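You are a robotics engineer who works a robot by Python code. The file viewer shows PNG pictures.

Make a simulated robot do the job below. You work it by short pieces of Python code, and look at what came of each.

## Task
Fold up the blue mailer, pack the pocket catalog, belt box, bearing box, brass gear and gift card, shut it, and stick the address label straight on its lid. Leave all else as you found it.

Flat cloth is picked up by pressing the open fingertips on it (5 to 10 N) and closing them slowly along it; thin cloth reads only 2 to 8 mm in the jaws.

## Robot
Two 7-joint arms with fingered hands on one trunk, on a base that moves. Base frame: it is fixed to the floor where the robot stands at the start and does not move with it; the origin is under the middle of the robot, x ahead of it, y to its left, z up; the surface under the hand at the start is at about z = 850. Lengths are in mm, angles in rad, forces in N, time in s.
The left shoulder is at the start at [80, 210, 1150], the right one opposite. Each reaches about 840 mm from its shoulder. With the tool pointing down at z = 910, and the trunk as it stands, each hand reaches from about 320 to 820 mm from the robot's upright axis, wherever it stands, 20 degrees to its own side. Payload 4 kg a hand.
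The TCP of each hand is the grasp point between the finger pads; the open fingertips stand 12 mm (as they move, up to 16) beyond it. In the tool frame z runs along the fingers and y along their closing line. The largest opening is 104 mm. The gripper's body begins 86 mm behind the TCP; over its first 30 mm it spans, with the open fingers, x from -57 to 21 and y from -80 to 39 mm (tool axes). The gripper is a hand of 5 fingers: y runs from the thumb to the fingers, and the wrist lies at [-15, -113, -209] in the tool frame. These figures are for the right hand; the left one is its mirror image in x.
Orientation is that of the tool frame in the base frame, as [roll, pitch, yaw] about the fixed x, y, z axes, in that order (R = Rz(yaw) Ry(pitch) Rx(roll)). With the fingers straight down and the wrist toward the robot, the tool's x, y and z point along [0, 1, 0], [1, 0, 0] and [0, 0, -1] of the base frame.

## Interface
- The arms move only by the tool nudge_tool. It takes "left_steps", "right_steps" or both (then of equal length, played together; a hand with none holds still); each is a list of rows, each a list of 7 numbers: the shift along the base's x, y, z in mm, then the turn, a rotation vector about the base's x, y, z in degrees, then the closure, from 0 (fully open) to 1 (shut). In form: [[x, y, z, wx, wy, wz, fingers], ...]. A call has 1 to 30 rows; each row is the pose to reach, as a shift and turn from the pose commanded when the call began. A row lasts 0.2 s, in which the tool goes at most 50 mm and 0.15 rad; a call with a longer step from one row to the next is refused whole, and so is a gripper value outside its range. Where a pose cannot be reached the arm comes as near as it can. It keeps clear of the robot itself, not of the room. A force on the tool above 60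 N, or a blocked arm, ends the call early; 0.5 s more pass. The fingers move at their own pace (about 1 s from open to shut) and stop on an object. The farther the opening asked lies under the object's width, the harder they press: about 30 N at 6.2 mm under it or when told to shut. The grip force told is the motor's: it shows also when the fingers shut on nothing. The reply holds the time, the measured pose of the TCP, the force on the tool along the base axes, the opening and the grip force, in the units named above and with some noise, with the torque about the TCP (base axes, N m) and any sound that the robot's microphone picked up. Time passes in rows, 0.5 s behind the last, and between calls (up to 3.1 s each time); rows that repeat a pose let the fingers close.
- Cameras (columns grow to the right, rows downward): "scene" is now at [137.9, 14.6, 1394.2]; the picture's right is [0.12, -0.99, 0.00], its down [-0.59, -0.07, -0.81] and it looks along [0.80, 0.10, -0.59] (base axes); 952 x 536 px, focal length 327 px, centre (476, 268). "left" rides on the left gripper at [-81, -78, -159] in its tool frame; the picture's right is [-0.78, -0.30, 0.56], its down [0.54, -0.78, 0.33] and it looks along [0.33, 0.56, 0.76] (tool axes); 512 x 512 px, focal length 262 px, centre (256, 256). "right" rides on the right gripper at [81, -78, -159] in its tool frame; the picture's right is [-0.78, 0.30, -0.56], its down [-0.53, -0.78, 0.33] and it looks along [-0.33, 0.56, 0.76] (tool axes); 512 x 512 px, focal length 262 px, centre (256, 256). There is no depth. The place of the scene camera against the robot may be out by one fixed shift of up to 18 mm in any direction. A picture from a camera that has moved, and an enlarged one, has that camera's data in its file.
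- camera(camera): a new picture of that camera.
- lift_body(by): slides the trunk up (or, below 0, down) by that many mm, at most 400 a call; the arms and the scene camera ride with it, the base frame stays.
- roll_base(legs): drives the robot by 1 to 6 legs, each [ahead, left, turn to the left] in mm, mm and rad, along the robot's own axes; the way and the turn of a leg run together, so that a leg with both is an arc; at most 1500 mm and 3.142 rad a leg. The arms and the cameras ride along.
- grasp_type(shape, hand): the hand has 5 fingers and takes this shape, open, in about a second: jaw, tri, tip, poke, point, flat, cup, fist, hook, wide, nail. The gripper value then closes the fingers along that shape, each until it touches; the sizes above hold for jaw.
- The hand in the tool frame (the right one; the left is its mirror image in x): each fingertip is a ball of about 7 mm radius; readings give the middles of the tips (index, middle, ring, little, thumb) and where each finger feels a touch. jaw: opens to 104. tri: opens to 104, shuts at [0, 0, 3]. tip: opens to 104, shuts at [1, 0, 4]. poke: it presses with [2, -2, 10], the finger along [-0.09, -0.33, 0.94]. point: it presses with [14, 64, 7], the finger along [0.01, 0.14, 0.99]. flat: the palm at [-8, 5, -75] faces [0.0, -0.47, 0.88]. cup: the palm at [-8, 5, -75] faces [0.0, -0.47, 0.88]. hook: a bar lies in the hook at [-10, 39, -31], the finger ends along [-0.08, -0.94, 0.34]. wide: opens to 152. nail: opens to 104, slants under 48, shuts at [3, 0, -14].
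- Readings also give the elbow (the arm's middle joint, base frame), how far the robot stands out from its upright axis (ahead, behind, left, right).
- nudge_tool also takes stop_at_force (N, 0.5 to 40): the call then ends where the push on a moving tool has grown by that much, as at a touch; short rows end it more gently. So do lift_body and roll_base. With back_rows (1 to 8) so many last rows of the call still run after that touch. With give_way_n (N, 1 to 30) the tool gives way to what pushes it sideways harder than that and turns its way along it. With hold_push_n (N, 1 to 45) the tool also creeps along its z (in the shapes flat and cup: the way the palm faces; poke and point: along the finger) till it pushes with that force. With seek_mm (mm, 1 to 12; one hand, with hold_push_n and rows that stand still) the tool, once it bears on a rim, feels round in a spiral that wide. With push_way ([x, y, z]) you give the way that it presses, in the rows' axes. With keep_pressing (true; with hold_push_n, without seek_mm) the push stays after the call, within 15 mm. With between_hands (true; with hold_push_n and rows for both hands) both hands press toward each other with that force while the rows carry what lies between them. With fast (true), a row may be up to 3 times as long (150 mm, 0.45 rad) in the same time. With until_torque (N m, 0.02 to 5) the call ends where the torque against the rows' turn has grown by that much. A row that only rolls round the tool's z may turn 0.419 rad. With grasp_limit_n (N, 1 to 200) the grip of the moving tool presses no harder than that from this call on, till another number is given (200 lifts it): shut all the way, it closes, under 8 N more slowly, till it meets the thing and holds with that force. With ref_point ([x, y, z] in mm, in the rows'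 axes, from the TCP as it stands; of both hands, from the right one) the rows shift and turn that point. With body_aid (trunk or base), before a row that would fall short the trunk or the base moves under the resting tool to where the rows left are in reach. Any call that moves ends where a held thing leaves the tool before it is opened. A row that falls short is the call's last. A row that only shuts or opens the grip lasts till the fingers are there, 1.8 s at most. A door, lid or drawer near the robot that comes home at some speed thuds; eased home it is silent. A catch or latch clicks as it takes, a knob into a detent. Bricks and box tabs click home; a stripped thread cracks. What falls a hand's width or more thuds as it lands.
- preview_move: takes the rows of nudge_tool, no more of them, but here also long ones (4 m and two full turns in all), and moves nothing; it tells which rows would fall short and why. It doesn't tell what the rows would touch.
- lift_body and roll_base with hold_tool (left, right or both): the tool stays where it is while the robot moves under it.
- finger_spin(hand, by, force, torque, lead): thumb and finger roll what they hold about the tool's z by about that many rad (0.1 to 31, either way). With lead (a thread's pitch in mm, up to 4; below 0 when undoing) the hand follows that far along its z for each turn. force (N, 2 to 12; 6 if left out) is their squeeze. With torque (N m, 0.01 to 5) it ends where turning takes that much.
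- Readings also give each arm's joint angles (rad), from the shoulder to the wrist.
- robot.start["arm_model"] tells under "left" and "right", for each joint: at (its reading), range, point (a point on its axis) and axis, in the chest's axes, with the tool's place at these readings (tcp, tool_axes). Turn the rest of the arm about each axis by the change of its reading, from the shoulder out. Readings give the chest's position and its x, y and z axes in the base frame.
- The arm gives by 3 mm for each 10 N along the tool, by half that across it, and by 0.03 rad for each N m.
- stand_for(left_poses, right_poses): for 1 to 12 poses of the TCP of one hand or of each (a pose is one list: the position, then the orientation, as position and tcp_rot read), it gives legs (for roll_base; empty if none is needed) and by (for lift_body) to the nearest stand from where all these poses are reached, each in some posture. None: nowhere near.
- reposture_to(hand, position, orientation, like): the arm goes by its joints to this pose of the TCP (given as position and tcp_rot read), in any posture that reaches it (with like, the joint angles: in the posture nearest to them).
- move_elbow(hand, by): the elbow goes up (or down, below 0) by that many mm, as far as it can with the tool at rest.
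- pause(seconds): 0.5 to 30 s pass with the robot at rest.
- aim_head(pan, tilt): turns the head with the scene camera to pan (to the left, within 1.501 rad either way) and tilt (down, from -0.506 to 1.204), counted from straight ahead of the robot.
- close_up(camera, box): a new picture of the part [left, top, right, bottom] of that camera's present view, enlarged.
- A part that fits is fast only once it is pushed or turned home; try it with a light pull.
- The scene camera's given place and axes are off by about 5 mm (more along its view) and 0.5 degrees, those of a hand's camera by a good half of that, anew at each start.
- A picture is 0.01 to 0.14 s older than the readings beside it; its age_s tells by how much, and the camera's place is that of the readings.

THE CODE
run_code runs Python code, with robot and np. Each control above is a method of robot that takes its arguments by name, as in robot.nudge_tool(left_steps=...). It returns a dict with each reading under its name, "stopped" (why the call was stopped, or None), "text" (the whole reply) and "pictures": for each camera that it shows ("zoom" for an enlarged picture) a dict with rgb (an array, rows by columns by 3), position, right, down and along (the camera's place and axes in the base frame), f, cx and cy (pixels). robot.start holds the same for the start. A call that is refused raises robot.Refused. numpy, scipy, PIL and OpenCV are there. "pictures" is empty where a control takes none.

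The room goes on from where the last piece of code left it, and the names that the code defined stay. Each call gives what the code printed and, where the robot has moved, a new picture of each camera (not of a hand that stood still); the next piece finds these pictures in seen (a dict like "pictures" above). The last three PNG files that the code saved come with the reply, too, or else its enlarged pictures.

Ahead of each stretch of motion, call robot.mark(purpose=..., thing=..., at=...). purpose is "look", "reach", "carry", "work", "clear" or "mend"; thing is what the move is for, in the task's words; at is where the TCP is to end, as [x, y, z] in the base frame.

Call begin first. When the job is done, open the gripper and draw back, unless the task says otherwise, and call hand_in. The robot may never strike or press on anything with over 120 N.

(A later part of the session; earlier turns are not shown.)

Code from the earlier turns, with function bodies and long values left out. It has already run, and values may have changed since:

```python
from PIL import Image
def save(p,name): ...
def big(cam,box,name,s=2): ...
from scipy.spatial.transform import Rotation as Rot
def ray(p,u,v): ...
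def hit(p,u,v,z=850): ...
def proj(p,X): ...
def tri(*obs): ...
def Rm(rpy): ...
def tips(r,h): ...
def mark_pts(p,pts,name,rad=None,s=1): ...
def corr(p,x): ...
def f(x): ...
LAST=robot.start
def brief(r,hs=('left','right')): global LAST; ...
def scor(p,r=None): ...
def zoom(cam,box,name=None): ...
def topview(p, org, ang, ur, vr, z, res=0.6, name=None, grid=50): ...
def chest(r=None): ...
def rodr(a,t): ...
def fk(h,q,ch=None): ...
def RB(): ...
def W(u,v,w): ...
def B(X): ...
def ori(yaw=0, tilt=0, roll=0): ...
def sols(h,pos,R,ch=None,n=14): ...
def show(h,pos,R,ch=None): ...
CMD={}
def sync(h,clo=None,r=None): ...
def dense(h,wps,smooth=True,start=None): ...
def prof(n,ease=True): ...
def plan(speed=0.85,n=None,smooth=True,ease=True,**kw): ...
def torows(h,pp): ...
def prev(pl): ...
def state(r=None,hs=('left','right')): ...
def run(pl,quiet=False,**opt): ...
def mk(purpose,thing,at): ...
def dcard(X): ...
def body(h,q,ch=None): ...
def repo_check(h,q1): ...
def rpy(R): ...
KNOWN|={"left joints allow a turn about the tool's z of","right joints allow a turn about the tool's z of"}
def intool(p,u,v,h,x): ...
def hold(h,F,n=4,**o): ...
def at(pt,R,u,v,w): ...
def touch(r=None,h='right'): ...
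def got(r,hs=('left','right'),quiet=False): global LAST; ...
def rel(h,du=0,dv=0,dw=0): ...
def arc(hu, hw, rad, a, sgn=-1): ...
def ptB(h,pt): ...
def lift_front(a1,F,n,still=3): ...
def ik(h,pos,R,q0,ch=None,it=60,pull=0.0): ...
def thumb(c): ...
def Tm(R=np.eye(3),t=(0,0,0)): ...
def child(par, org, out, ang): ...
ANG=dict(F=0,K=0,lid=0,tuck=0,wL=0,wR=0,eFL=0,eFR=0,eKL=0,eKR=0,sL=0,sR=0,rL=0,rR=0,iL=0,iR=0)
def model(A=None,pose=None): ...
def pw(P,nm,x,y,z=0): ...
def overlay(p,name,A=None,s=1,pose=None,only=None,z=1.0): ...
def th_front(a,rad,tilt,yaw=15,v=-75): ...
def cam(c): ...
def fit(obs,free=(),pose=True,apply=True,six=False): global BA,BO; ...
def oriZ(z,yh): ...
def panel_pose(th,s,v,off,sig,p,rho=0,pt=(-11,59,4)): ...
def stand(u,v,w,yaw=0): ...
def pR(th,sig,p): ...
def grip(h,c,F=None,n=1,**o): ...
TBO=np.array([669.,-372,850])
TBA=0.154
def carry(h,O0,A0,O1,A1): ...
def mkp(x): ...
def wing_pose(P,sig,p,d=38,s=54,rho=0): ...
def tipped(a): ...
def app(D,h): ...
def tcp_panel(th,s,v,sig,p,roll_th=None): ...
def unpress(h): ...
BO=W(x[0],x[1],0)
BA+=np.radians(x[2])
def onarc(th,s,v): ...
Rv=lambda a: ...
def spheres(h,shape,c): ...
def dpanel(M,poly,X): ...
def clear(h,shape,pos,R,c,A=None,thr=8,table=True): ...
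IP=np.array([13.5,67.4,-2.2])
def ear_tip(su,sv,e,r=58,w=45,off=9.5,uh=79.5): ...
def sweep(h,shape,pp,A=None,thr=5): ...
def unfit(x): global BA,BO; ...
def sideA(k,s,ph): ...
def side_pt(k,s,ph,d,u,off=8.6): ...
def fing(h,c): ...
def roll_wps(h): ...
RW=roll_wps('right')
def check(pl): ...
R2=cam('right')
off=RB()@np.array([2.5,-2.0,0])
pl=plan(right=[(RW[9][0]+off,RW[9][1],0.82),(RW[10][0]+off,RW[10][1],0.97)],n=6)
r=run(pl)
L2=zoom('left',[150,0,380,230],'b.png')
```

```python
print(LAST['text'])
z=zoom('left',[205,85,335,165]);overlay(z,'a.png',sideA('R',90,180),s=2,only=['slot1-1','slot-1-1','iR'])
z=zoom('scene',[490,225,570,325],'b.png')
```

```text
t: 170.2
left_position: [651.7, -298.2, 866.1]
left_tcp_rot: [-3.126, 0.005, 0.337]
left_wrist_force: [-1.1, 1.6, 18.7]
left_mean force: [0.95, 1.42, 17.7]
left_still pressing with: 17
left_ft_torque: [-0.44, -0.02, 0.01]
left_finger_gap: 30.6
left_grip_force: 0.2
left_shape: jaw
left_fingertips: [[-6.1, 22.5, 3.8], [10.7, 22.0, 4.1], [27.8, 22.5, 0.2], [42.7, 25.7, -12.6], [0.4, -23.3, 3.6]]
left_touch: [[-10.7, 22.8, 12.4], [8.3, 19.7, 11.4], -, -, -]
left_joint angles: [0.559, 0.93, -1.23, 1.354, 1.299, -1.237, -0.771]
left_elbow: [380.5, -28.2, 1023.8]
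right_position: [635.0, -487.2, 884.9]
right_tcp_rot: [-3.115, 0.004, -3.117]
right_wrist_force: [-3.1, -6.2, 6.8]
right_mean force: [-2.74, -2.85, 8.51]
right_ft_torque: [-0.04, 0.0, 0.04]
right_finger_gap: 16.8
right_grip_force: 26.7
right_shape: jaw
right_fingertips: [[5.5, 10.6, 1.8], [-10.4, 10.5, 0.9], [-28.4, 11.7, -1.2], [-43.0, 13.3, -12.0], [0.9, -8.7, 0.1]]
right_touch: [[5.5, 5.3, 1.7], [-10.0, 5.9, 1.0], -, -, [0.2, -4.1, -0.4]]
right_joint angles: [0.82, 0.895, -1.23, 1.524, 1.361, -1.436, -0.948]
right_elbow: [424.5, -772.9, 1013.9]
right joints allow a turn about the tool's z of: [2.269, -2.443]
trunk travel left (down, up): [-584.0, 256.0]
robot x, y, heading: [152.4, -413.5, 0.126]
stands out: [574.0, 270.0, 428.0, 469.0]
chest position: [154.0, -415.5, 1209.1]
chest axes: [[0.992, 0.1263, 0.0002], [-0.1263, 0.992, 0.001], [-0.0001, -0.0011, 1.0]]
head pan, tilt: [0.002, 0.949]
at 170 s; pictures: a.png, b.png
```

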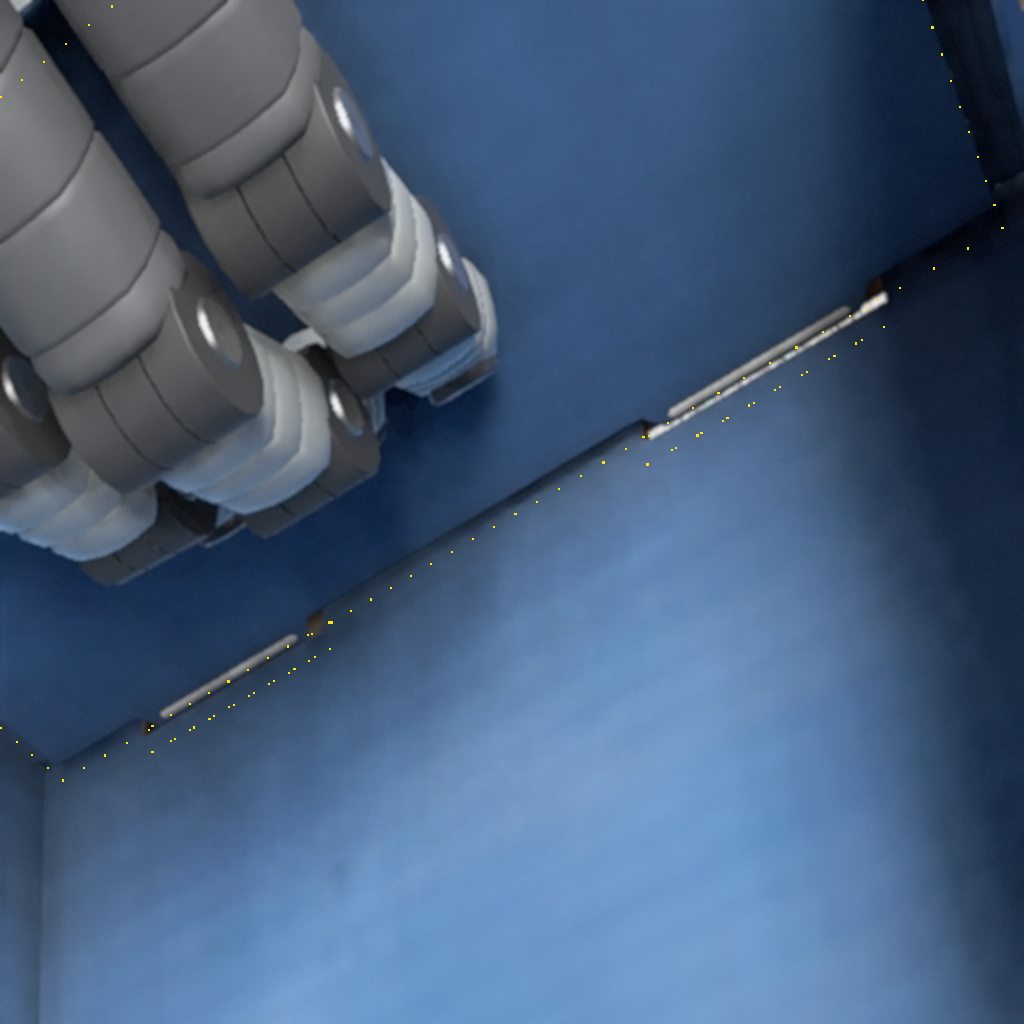

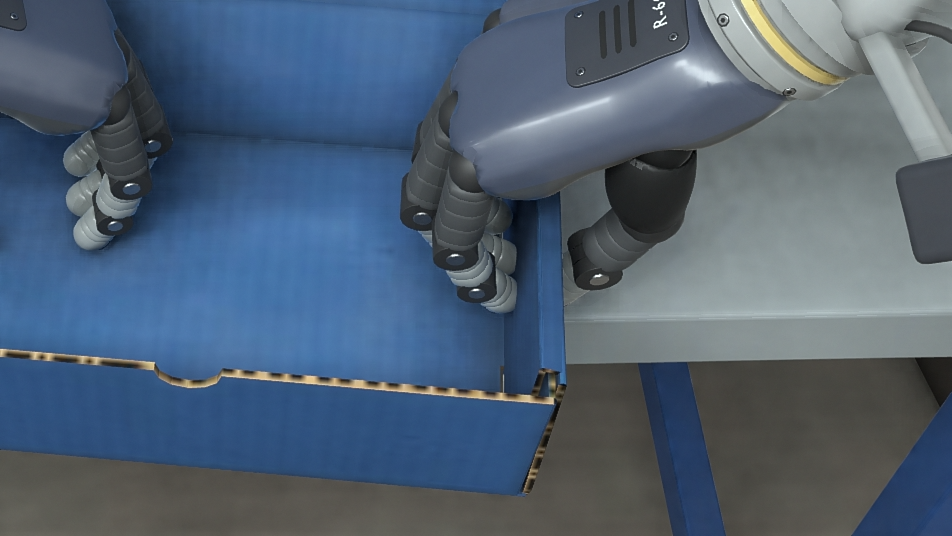

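```python
ANG.update(sideA('R',90,180));ANG.update(eFR=90,eKR=90)
r=hold('left',4,n=4,keep_pressing=True,quiet=True)
piv=W(16,50,0);dA=np.radians(14)
def swing(h,piv,a,dz=0):
    Rz=Rot.from_euler('z',a).as_matrix(); return piv+Rz@(CMD[h][0]-piv)+[0,0,dz],Rz@CMD[h][1]
wps=[swing('right',piv,dA*0.1,3.5),swing('right',piv,dA*0.55,3.5),swing('right',piv,dA,3.5)]
pl=plan(right=wps,n=7);prev(pl)
mk('carry','blue mailer',wps[-1][0])
r=run(pl)
BO=piv+Rot.from_euler('z',dA).as_matrix()@(BO-piv);BA+=dA
sB=zoom('scene',[320,100,680,340]);overlay(sB,'a.png')
L2=cam('left');overlay(L2,'b.png',s=2)
```

```text
every row is in reach
right fingertips at the last pose, as now bent (base frame): [[669.0, -475.0, 884.0], [685.0, -471.0, 884.0], [700.0, -465.0, 887.0], [715.0, -460.0, 898.0], [678.0, -491.0, 885.0]]
t 173.4 stopped:  {'left_still pressing with': 4}
L [11.2 69.9 15.3] yaw -72 roll -1 tilt -2 F [-0.3  0.4  2.1] gap 31.6 grip 0.2 elb [-252.9  343.2  176.1] q [0.56, 0.94, -1.23, 1.36, 1.29, -1.25, -0.75]
R [  33.4 -116.7   36.8] yaw 104 roll 0 tilt -1 F [-1.5 -1.   0.2] gap 11.6 grip 30.0 elb [-177.1 -377.6  198.9] q [0.64, 1.03, -1.17, 1.21, 1.52, -1.52, -1.27]
  touch left [[9.5, 46.1, 3.1], [23.8, 52.0, 2.5], None, None, None]
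  touch right [[26.7, -112.7, 34.0], [42.1, -108.4, 34.7], [57.7, -105.4, 36.9], None, [33.2, -120.0, 35.1]]
  !! right off by [-3.5  1.9 -0.9]
at 173 s; pictures: scene, right, a.png, b.png
```

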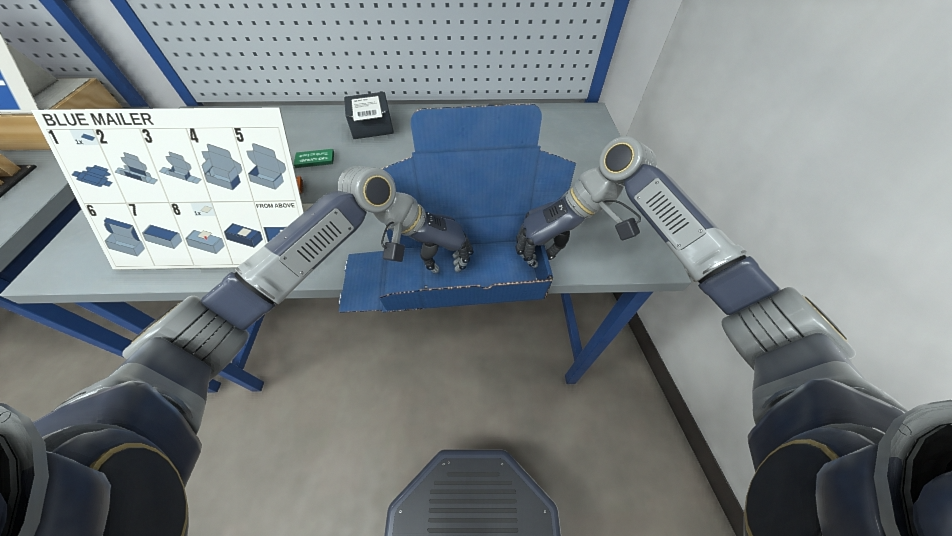

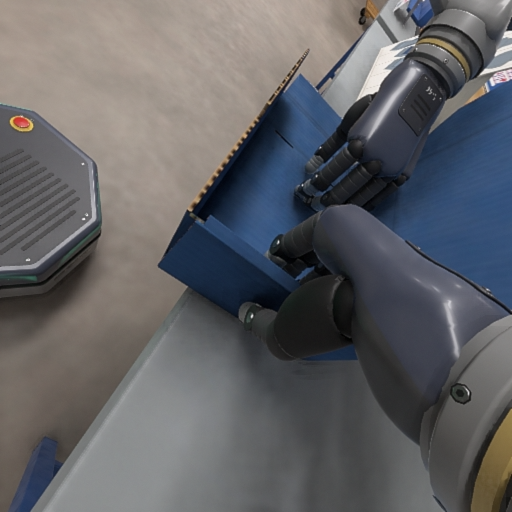

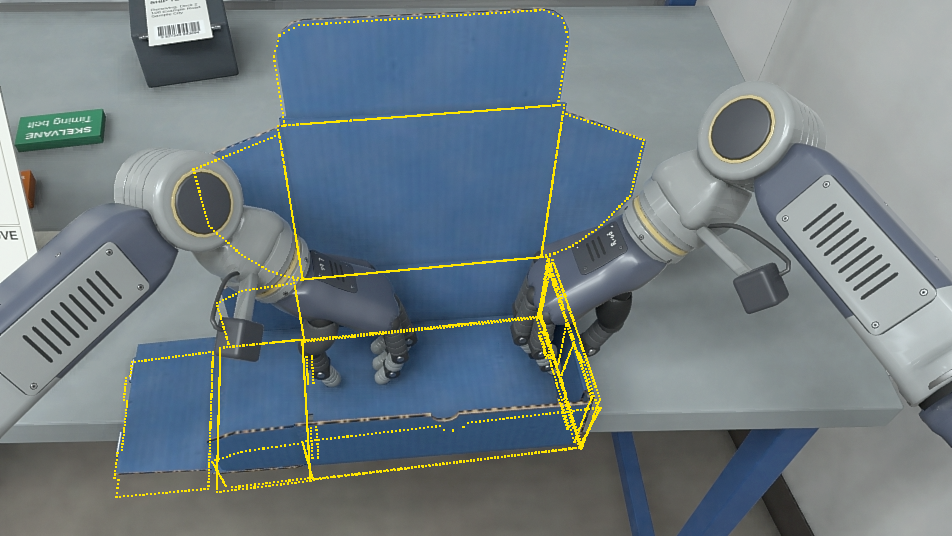

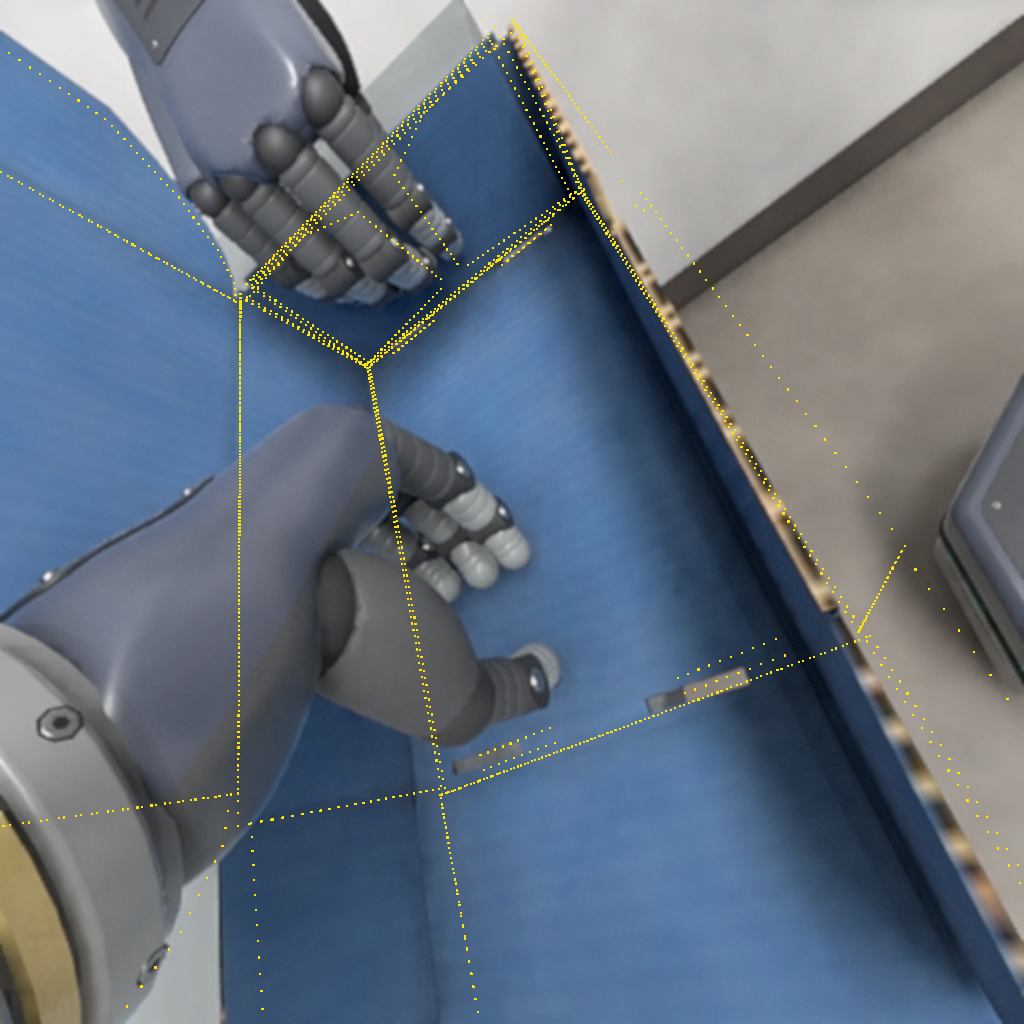

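```python
import inspect
print(BO,BA,ANG)
s=cam('scene'); save(s['rgb'],'s_now.png') if False else None
print(s.keys())
```

```text
[ 653.7 -370.2  850. ] 0.2662783398375954 {'F': np.float64(83.62479258245378), 'K': np.float64(84.01387296060538), 'lid': 0, 'tuck': 0, 'wL': np.float64(-0.36959157673606086), 'wR': np.float64(6.95289383699154), 'eFL': 0, 'eFR': 90, 'eKL': 0, 'eKR': 90, 'sL': 0, 'sR': 90, 'rL': 0, 'rR': 90.0, 'iL': 0, 'iR': 90.0}
dict_keys(['position', 'right', 'down', 'along', 'f', 'cx', 'cy', 'age_s', 'rgb'])
at 173 s; pictures: none, as the robot has not moved
```

```python
z=zoom('scene',[176,60,776,536],'z1.png')
print(robot.start.keys())
```

```text
dict_keys(['stopped', 'text', 't', 'left_position', 'left_tcp_rot', 'left_wrist_force', 'left_ft_torque', 'left_finger_gap', 'left_grip_force', 'left_shape', 'left_fingertips', 'left_joint angles', 'left_elbow', 'right_position', 'right_tcp_rot', 'right_wrist_force', 'right_ft_torque', 'right_finger_gap', 'right_grip_force', 'right_shape', 'right_fingertips', 'right_joint angles', 'right_elbow', 'trunk travel left (down, up)', 'robot x, y, heading', 'stands out', 'chest position', 'chest axes', 'head pan, tilt', 'pictures', 'arm_model'])
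at 173 s; pictures: z1.png
```

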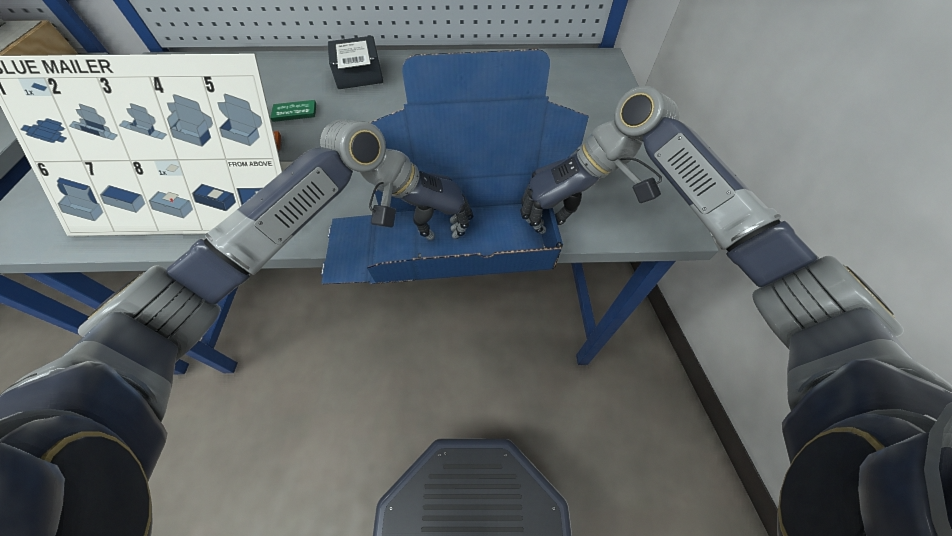

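```python
sB=zoom('scene',[320,120,600,300],'z1.png')
L2=cam('left'); R2=cam('right')
overlay(sB,'o1.png')
Image.fromarray(np.hstack([L2['rgb'],R2['rgb']])).save('h.png')
state()
```

```text
L [16.2 70.5 15.3] yaw -86 roll -1 tilt -2 F [-0.2  0.5  2.1] gap 31.6 grip 0.2 elb [-174.   399.5  176.1] q [0.56, 0.94, -1.23, 1.36, 1.29, -1.25, -0.75]
R [  -7.4 -116.    36.8] yaw 90 roll 0 tilt -1 F [-1.7 -0.6  0.2] gap 11.6 grip 30.0 elb [-274.8 -318.2  198.9] q [0.64, 1.03, -1.17, 1.21, 1.52, -1.52, -1.27]
at 173 s; pictures: z1.png, o1.png, h.png
```

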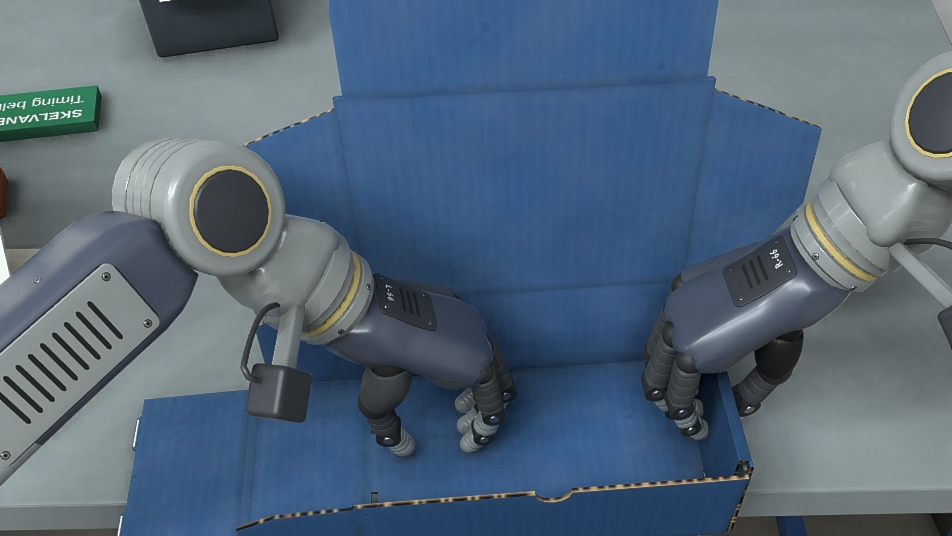

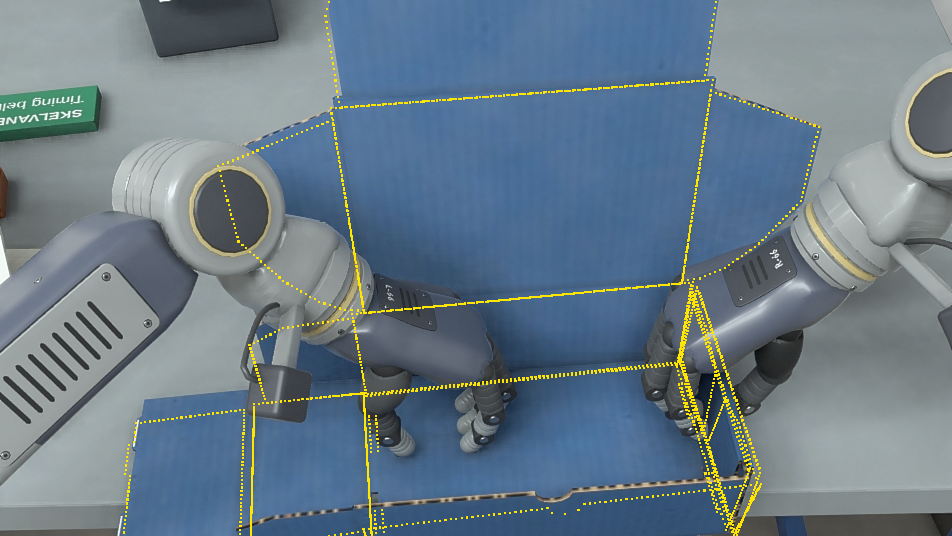

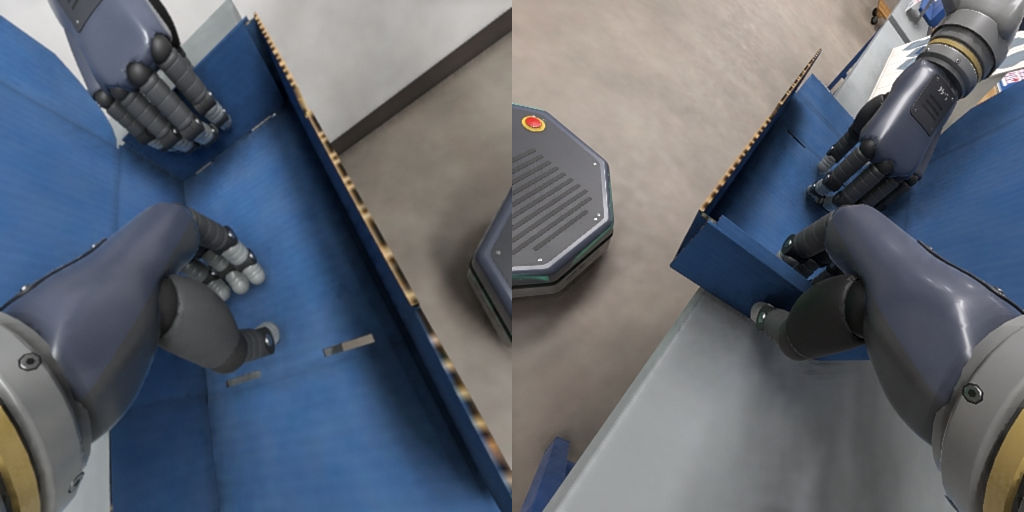

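```python
sC=zoom('scene',[320,190,600,330],'z1.png')
zL=zoom('left',[180,280,420,440],'z2.png')
print(zL['rgb'].shape)
```

```text
(512, 512, 3)
at 173 s; pictures: z1.png, z2.png
```

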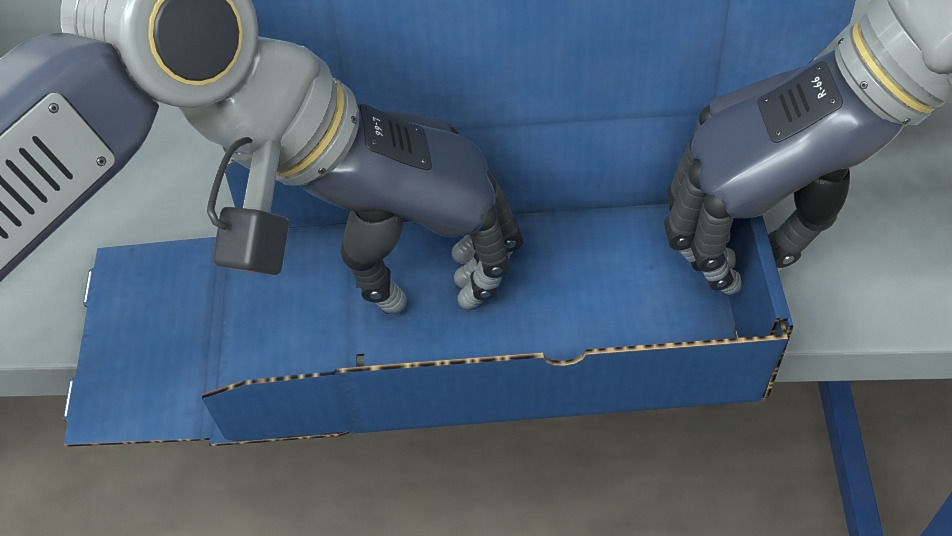

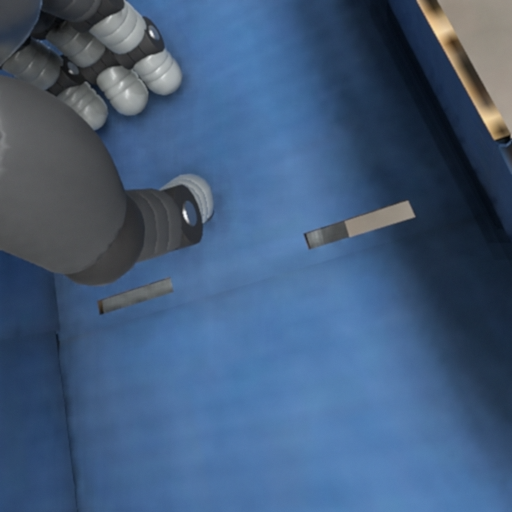

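```python
obs=[(sC,'iL',76,-71.5,97,248),(sC,'iL',76,71.5,66,444),(sC,'F',77.5,-11,543,355),(sC,'F',77.5,11,585,352),(sC,'F',77.5,-118,337,372),(sC,'F',77.5,118,788,337),
(sB,'lid',150,110,334,97),(sB,'lid',150,-110,715,76),
(zL,'base',-24.5,112,304,233),(zL,'base',-56,112,409,201),(zL,'base',-56,117,415,217),(zL,'base',24.5,112,171,278),(zL,'base',56,112,98,300),(zL,'base',56,117,101,315)]
x=fit(obs,free=('F','K'))
overlay(sC,'o1.png'); overlay(L2,'o2.png',s=2)
state()
def edge(X): return (np.array(X)-TBO)@np.array([np.cos(TBA),np.sin(TBA),0])+46
print(BO,BA,np.degrees(BA-TBA))
for u,v in ((-77,120),(-77,-120),(0,0),(-71,282),(71,282),(0,200)): print(u,v,edge(W(u,v,0)),dcard(np.array([W(u,v,0),W(u,v,80)])))
```

```text
pose [ 8.1  1.3 -2.7 -0.   0.  -0. ] {'F': 85.6, 'K': 84.3} res [1.4 3.6 0.8 0.9 0.9 0.6 1.9 1.6 0.6 1.5 1.1 0.2 0.5 0.4]
L [ 4.8 69.5 15.3] yaw -83 roll -1 tilt -2 F [-0.2  0.5  2.1] gap 31.6 grip 0.2 elb [-200.5  389.3  176.1] q [0.56, 0.94, -1.23, 1.36, 1.29, -1.25, -0.75]
R [ -10.  -117.9   36.8] yaw 93 roll 0 tilt -1 F [-1.7 -0.6  0.2] gap 11.6 grip 30.0 elb [-267.6 -332.4  198.9] q [0.64, 1.03, -1.17, 1.21, 1.52, -1.52, -1.27]
[ 661.1 -366.8  850. ] 0.21941807658467716 3.748179692165596
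-77 120 -45.63959028471719 [254.8 265.5]
-77 -120 -29.950447839560127 [480.  485.8]
0 0 39.040277985316536 [347.4 353. ]
-71 282 -50.24259543150036 [130.1 150.1]
71 282 91.4536666560143 [67.7 64.9]
0 200 25.965992614352267 [151. 164.]
at 173 s; pictures: o1.png, o2.png
```

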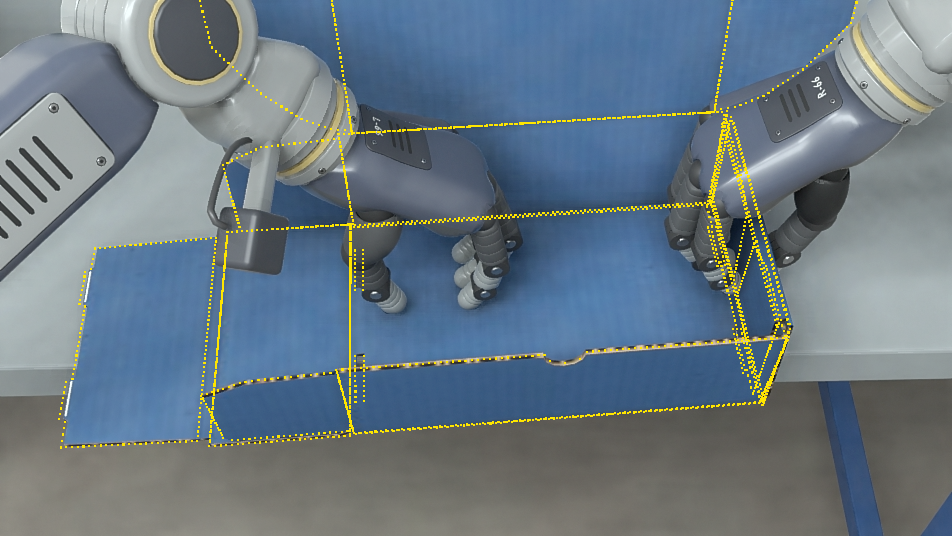

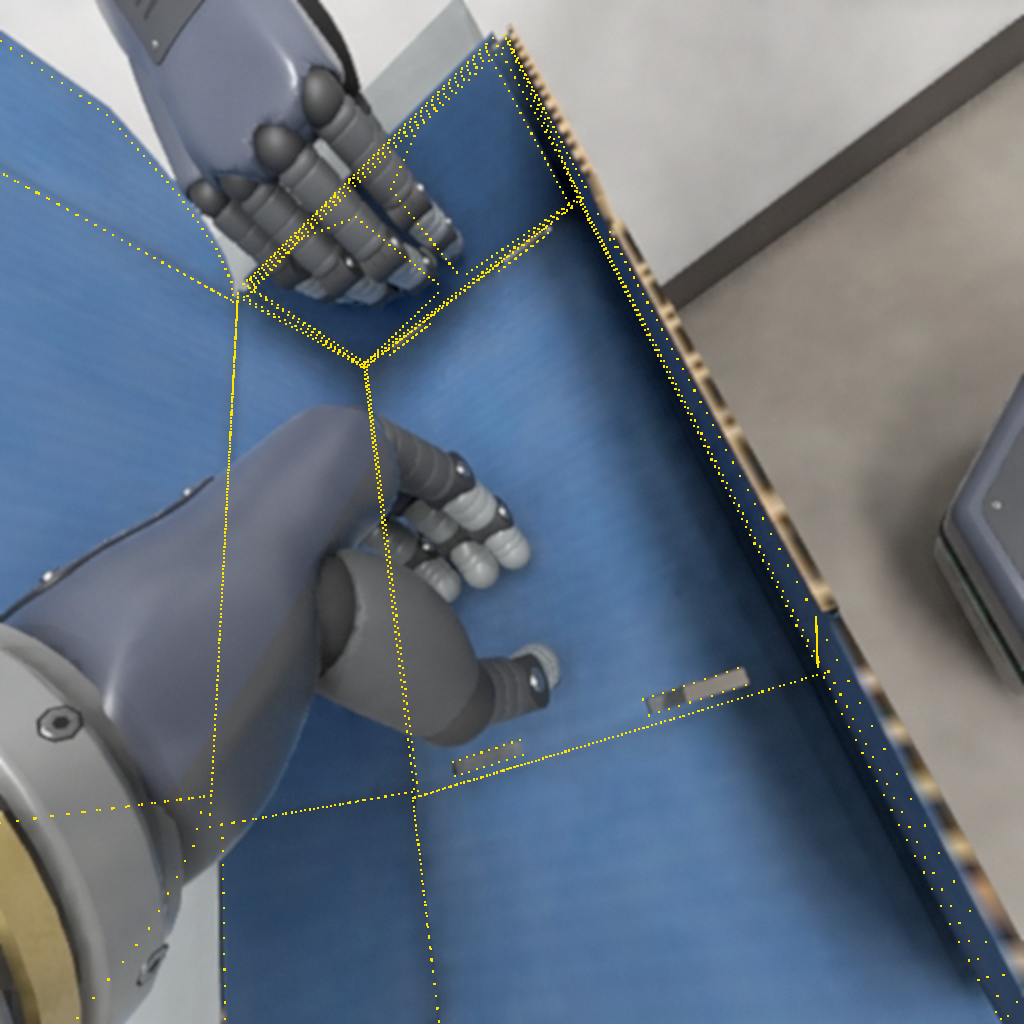

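```python
for h in ('left','right'): print([j['range'] for j in robot.start['arm_model'][h]['joints']] if 'joints' in robot.start['arm_model'][h] else robot.start['arm_model'][h])
print(tips(LAST,'left'))
print(CMD)
```

```text
{'at': [1.13551, 1.2336, -0.62779, 2.05233, 1.17914, -2.01341, 0.45902], 'range': [[-1.8675, 1.8675], [-1.15192, 2.16421], [-2.56563, 2.56563], [0.03491, 2.56563], [-2.86234, 2.86234], [-2.00713, 2.00713], [-3.00197, 3.00197]], 'point': [[76.7, 208.6, 70.5], [76.9, 208.7, 0.5], [112.8, 285.7, -29.1], [183.7, 465.6, -113.4], [207.7, 412.0, -34.9], [286.3, 330.1, 134.5], [328.7, 330.1, 78.8]], 'axis': [[-0.0027, -0.0011, 1.0], [0.9067, -0.4217, 0.002], [-0.3988, -0.856, 0.3289], [0.6534, -0.5169, -0.5531], [-0.3856, 0.4015, -0.8307], [-0.3527, -0.8961, -0.2694], [-0.6052, -0.0011, 0.7961]], 'slides': [False, False, False, False, False, False, False], 'tcp': [400.7, 315.3, -74.2], 'tool_axes': [[0.0, 1.0, 0.0013], [1.0, 0.0, 0.0043], [0.0043, 0.0013, -1.0]]}
{'at': [-0.29863, 1.17199, 0.12898, 1.41633, -0.26128, -1.92737, 0.03403], 'range': [[-1.8675, 1.8675], [-1.15192, 2.16421], [-2.56563, 2.56563], [0.03491, 2.56563], [-2.86234, 2.86234], [-2.00713, 2.00713], [-3.00197, 3.00197]], 'point': [[76.7, -211.4, 70.1], [76.9, -211.3, 0.1], [156.3, -186.9, -34.6], [333.4, -129.6, -133.9], [368.5, -132.0, -42.4], [477.5, -125.7, 129.9], [519.8, -125.6, 74.2]], 'axis': [[0.0027, 0.0011, -1.0], [0.2941, -0.9558, -0.0003], [0.8818, 0.2715, -0.3857], [0.2443, -0.9624, -0.1189], [0.5342, 0.0312, 0.8448], [0.027, -0.9994, 0.0199], [0.6053, 0.0005, -0.796]], 'slides': [False, False, False, False, False, False, False], 'tcp': [591.8, -110.5, -78.8], 'tool_axes': [[0.0002, 1.0, 0.0008], [1.0, -0.0002, 0.0043], [0.0043, 0.0008, -1.0]]}
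[[ 653.2 -320.7  859.8]
 [ 668.1 -315.1  860.6]
 [ 684.4 -309.9  864.1]
 [ 699.7 -308.4  876.6]
 [ 643.3 -275.7  862.5]]
{'left': (array([ 651.3, -295.8,  865.8]), array([[ 0.9,  0.3, -0. ],
       [ 0.3, -0.9,  0. ],
       [-0. , -0. , -1. ]]), np.float64(0.7)), 'right': (array([ 680.5, -485.8,  887.7]), array([[-1. , -0.3,  0. ],
       [-0.3,  1. , -0. ],
       [ 0. , -0. , -1. ]]), np.float64(1.0))}
at 173 s; pictures: none, as the robot has not moved
```

```python
def pathck(h,wps,q=None,start=None,ch=None,n=None,shape=None,A=None,verbose=True):
    ev,s=dense(h,wps,start=start); pp=ev(np.linspace(0,1,n or int(s*1.5)+3))
    q=np.array(LAST[h+'_joint angles']) if q is None else q; worst=[1e9,1e9,1e9,0]
    for p,R,c in pp:
        q,e,mg,P=ik(h,p,R,q,ch,it=25,pull=0.1); bd=body(h,q,ch);X=np.array([b[0] for b in bd]);rr=np.array([b[1] for b in bd])
        eg=(X-TBO)@np.array([np.cos(TBA),np.sin(TBA),0])+46
        dt=np.hypot(np.minimum(eg,0),np.maximum(X[:,2]-850,0))-rr
        worst=[min(worst[0],(dcard(X)-rr).min()),min(worst[1],dt.min()),min(worst[2],mg),max(worst[3],e)]
    if verbose: print(h,'card %.0f table %.0f margin %.2f err %.1f'%tuple(worst),'q',np.round(q,2).tolist(),'elb',np.round(P[3]))
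    return q,pp
BO0,BA0=BO.copy(),BA
piv=W(0,55,0)
def turned(a):
    Rz=Rot.from_euler('z',a).as_matrix(); return piv+Rz@(BO0-piv),BA0+a
print(IP)
IPL=np.array([-13.5,67.4,-2.2])
def ear_wps_left():
    app=[(at(IPL,ori(-70,20),112,235,100),ori(-70,20),0),(at(IPL,ori(-82,0),108,186,50),ori(-82,0),0)]
    bk=[(at(IPL,ori(-y,0),*ear_tip(1,1,e)),ori(-y,0),0) for e,y in ((-10,82),(15,80),(45,72),(75,62),(105,52),(125,46),(142,44))]
    fr=[(at(IPL,ori(-y,-5),*ear_tip(-1,1,e)),ori(-y,-5),0) for e,y in ((-10,60),(15,62),(45,70),(75,80),(105,88),(125,92),(143,94))]
    return app,bk,fr
for a in (0,10):
    BO,BA=turned(np.radians(a)); print('--- swing',a,BO,BA,edge(W(-71,282,0)),edge(W(0,0,0)))
    pathck('right',[(W(-10,-118,100),ori(90),0.7),(W(7,-75,100),ori(72,-2),0.7),(W(7,-75,15),ori(72,-2),0.7)])
    app,bk,fr=ear_wps_left()
    q,pp=pathck('left',[(W(0,100,110),ori(-80),0)]+app)
    q,pp=pathck('left',bk,q,start=app[-1]); q,pp=pathck('left',fr,q,start=bk[-1])
    RW=roll_wps('left'); q,pp=pathck('left',[w[:3] for w in RW[:1]],q,start=fr[-1]);q,pp=pathck('left',[w[:3] for w in RW[1:]],q,start=RW[0][:3])
BO,BA=BO0.copy(),BA0
```

```text
[13.5 67.4 -2.2]
--- swing 0 [ 661.1 -366.8  850. ] 0.21941807658467716 -50.24259543150036 39.040277985316536
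right card 395 table 68 margin 0.44 err 0.0 q [0.6, 0.94, -1.19, 1.3, 1.31, -1.29, -0.85] elb [ 465. -738. 1026.]
left card -11 table 69 margin 0.48 err 0.0 q [0.6, 1.11, -0.88, 0.8, 1.39, -1.52, -1.34] elb [ 393.  -11. 1063.]
left card 12 table 96 margin 0.49 err 0.0 q [0.84, 0.72, -1.23, 1.76, 0.78, -1.3, -0.07] elb [302. -28. 980.]
left card 128 table 96 margin 0.38 err 0.0 q [0.75, 1.04, -1.3, 1.46, 1.46, -1.42, -0.95] elb [ 358.   12. 1054.]
left card 75 table 17 margin 0.24 err 0.0 q [1.02, 0.22, -0.17, 0.97, 1.51, -1.77, -1.97] elb [ 224. -153.  912.]
left card 75 table 37 margin 0.18 err 0.0 q [0.67, 0.92, -1.18, 1.41, 1.36, -1.4, -0.94] elb [ 358.  -16. 1022.]
--- swing 10 [ 670.3 -363.9  850. ] 0.39395100178411013 -87.4686658960153 48.51587628557238
right card 386 table 68 margin 0.36 err 0.0 q [0.46, 1.0, -1.1, 1.09, 1.39, -1.37, -1.1] elb [ 489. -712. 1039.]
left card 18 table 69 margin 0.55 err 0.0 q [0.82, 1.0, -0.98, 1.12, 1.37, -1.46, -1.09] elb [ 339.   12. 1038.]
left card 30 table 96 margin 0.56 err 0.0 q [0.84, 0.62, -1.22, 1.86, 0.57, -1.36, 0.11] elb [289. -48. 961.]
left card 155 table 96 margin 0.30 err 0.0 q [0.82, 1.02, -1.37, 1.6, 1.38, -1.33, -0.72] elb [ 339.   21. 1050.]
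left card 119 table 51 margin 0.28 err 0.0 q [0.7, -0.04, 0.3, 1.23, 1.5, -1.73, -1.96] elb [ 190. -224.  910.]
left card 116 table 87 margin 0.22 err 0.0 q [0.71, 0.81, -1.14, 1.54, 1.19, -1.4, -0.75] elb [336. -27. 997.]
at 173 s; pictures: none, as the robot has not moved
```

```python
sync('right',1.0)
wps=[swing('right',piv,np.radians(a))+(1.0,) for a in (4,8,12)]
pl=plan(right=wps,n=6)
mk('work','blue mailer',wps[-1][0])
r=run(pl)
sC=zoom('scene',[320,170,600,330],'z1.png'); L2=cam('left'); zL=zoom('left',[180,280,420,440],'z2.png')
BO,BA=turned(np.radians(10)); overlay(sC,'o1.png')
```

```text
t 175.0 stopped:  {'left_still pressing with': 4}
L [ 5.6 70.6 16.1] yaw -83 roll -1 tilt -2 F [1.  0.8 2.9] gap 32.7 grip 0.2 elb [-200.1  388.9  173.5] q [0.56, 0.93, -1.23, 1.36, 1.29, -1.25, -0.75]
R [  24.  -115.4   38. ] yaw 104 roll 0 tilt -1 F [-1.8 -1.2  2.3] gap 9.0 grip 29.5 elb [-220.7 -305.8  228.1] q [0.44, 1.14, -1.13, 0.89, 1.59, -1.61, -1.55]
  touch left [[-1.2, 46.6, 3.8], [15.4, 50.9, 2.5], None, None, None]
  touch right [[13.3, -111.9, 34.9], [34.4, -108.6, 37.0], [49.2, -106.0, 40.0], None, [24.1, -119.2, 36.1]]
at 175 s; pictures: scene, right, z1.png, z2.png, o1.png
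```

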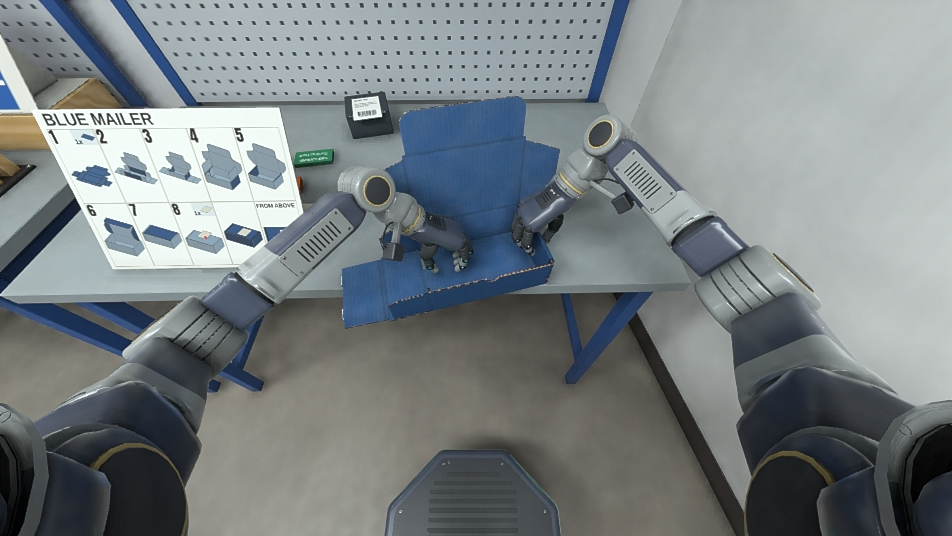

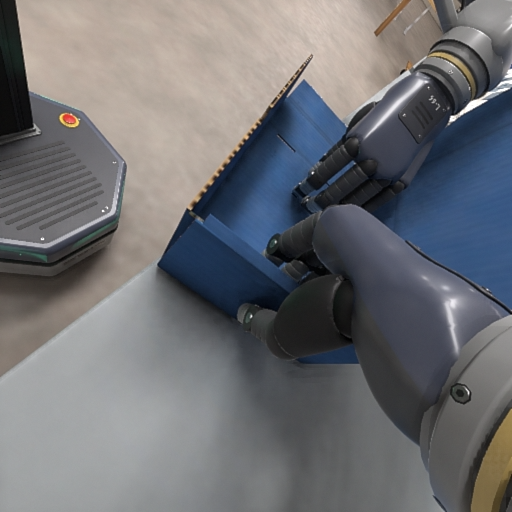

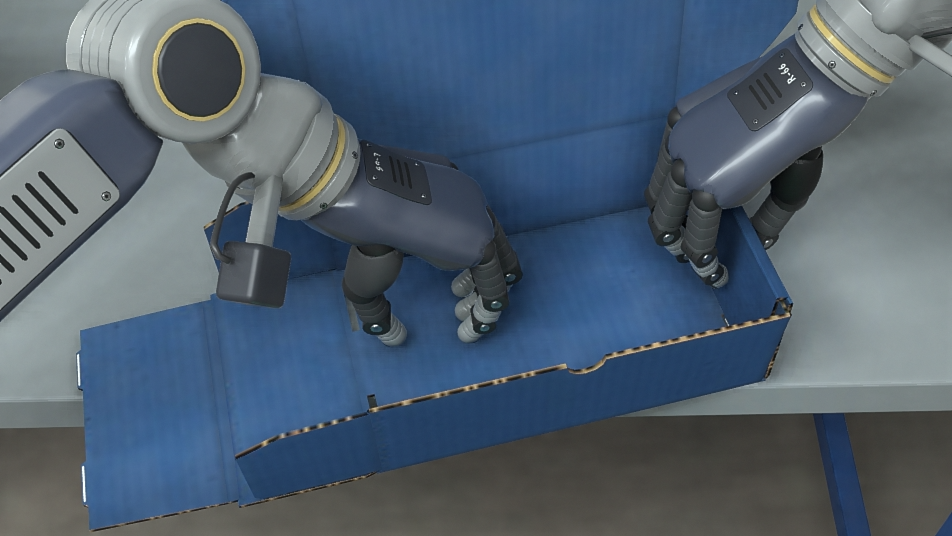

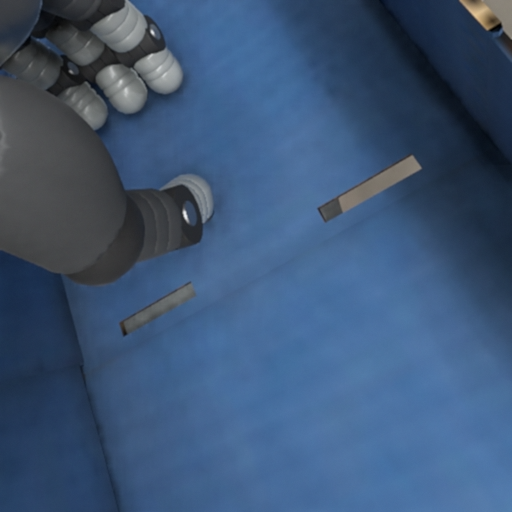

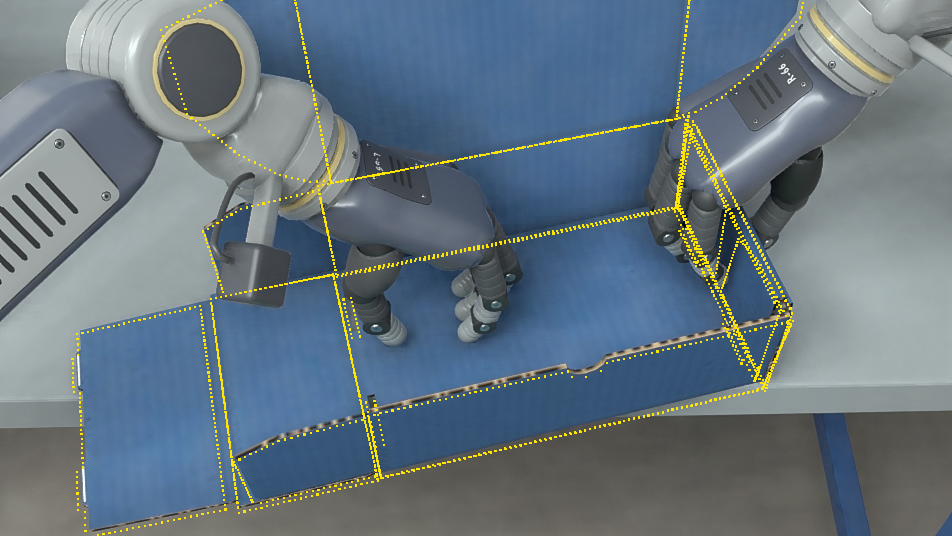

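```python
obs=[(sC,'iL',76,-71.5,80,331),(sC,'iL',76,71.5,90,529),(sC,'F',77.5,-11,565,366),(sC,'F',77.5,11,607,357),(sC,'F',77.5,-118,369,411),(sC,'F',77.5,118,790,314),
(zL,'base',-24.5,112,318,208),(zL,'base',-56,112,412,155),(zL,'base',-56,117,422,168),(zL,'base',24.5,112,191,282),(zL,'base',56,112,119,323),(zL,'base',56,117,124,336)]
x=fit(obs,free=('F',))
mk('clear','blue mailer',CMD['right'][0])
r=grip('right',0.65,n=1)
print(r['text'][-600:])
zL=zoom('left',[90,0,330,240],'z2.png'); zS=zoom('scene',[480,200,600,310],'z1.png')
```

```text
pose [ 3.  -0.6 -0.   0.  -0.  -0. ] {'F': 86.3} res [1.2 2.8 1.  0.5 0.8 1.1 0.8 1.4 1.5 0.8 1.3 0.8]
t 176.8 stopped:  {'left_mean force': [0.37, 0.82, 4.17], 'left_still pressing with': 4, 'right_mean force': [-0.2, -0.63, 0.42]}
L [ 5.4 70.  16.5] yaw -93 roll -1 tilt -2 F [0.7 0.3 3.9] gap 31.9 grip 0.0 elb [-143.3  420.1  176.8] q [0.56, 0.94, -1.23, 1.36, 1.29, -1.25, -0.75]
R [  -6.7 -115.6   36.5] yaw 94 roll 0 tilt -1 F [ 0.1 -0.4 -0.6] gap 35.0 grip 0.2 elb [-283.  -261.4  228.1] q [0.44, 1.14, -1.13, 0.89, 1.59, -1.61, -1.56]
  touch left [[-6.3, 47.3, 3.7], None, None, None, None]
 0.2
right_shape: jaw
right_fingertips: [[5.9, 24.8, 4.0], [-10.9, 23.5, 3.6], [-27.6, 26.1, 0.1], [-43.0, 28.2, -11.9], [0.2, -25.7, 3.5]]
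right_joint angles: [0.442, 1.14, -1.127, 0.89, 1.59, -1.607, -1.555]
right_elbow: [512.3, -713.3, 1078.1]
right joints allow a turn about the tool's z of: [4.363, -1.396]
trunk travel left (down, up): [-584.0, 256.0]
robot x, y, heading: [152.4, -413.5, 0.126]
stands out: [646.0, 270.0, 428.0, 415.0]
chest position: [158.1, -413.7, 1208.5]
chest axes: [[0.9919, 0.1267, -0.0028], [-0.1267, 0.9919, 0.0], [0.0028, 0.0003, 1.0]]
head pan, tilt: [0.002, 0.949]
at 177 s; pictures: scene, right, z2.png, z1.png
```

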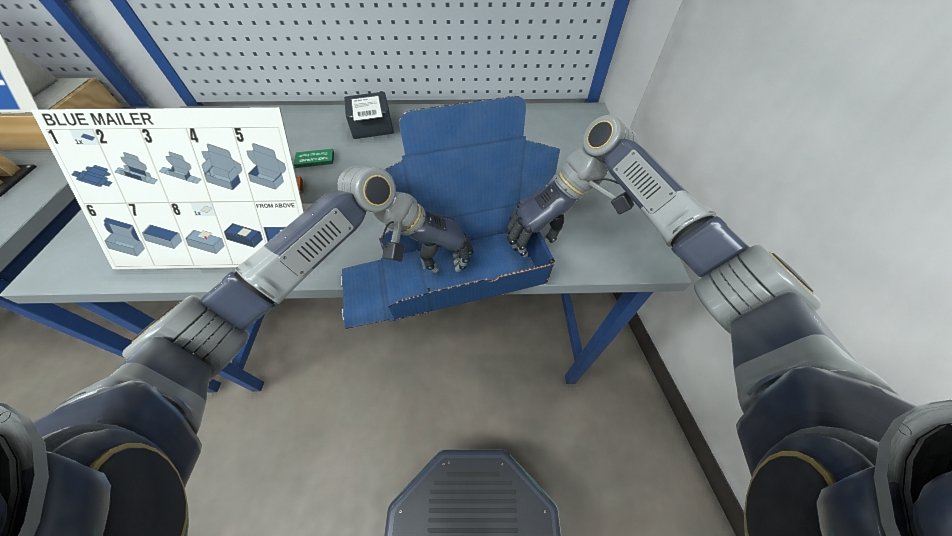

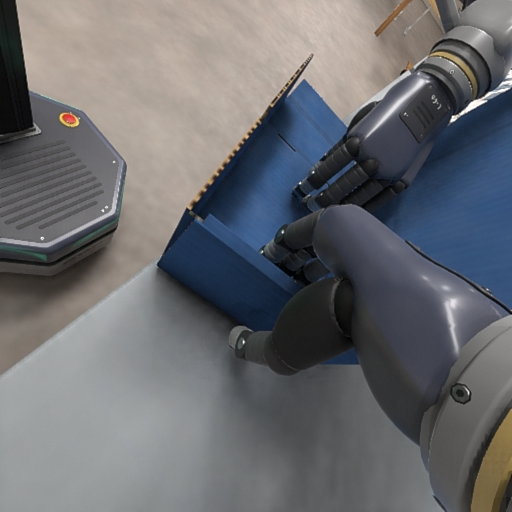

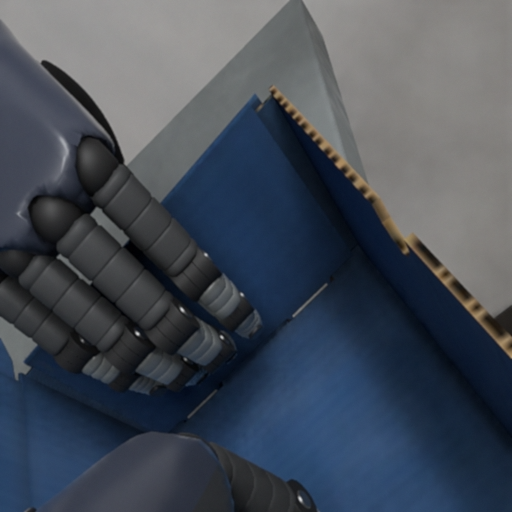

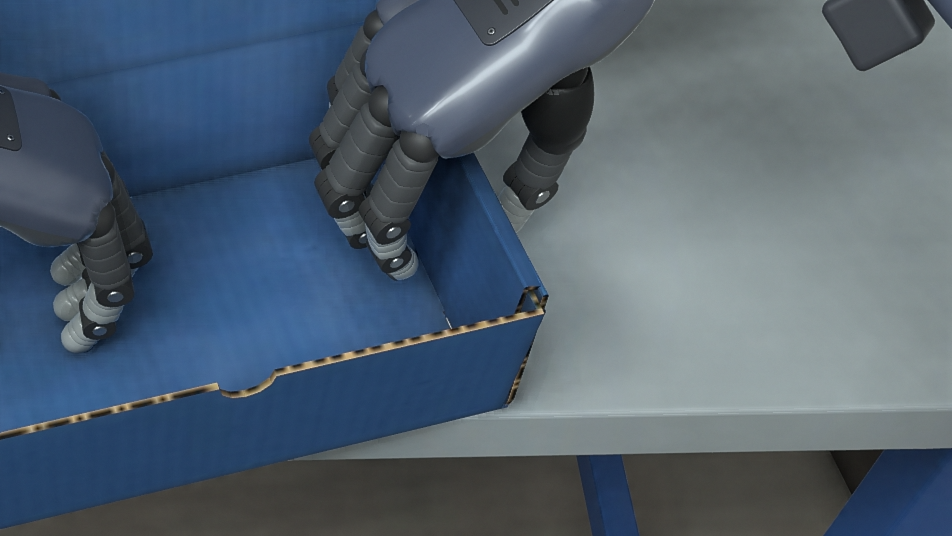

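```python
print(KNOWN)
zL=zoom('left',[170,100,270,200],'z2.png'); overlay(zL,'o2.png',s=2,only=('iR','slot1-1','slot-1-1','base'))
zS=zoom('scene',[520,245,560,285],'z1.png')
```

```text
{'left_ft_torque', 'stopped', 'left_wrist_force', 'robot x, y, heading', 'head pan, tilt', 'right_shape', 'left_fingertips', 'right_ft_torque', 'right_finger_gap', 'left_position', 'right_tcp_rot', 'left_shape', 'right_wrist_force', 'arm_model', 'left_tcp_rot', 'right_joint angles', 'chest position', 'right_fingertips', 'left_grip_force', 'stands out', 'pictures', 'trunk travel left (down, up)', 'text', 'left_elbow', 'chest axes', 'right_elbow', "left joints allow a turn about the tool's z of", "right joints allow a turn about the tool's z of", 'left_finger_gap', 'right_grip_force', 't', 'right_position', 'left_joint angles'}
at 177 s; pictures: z2.png, o2.png, z1.png
```

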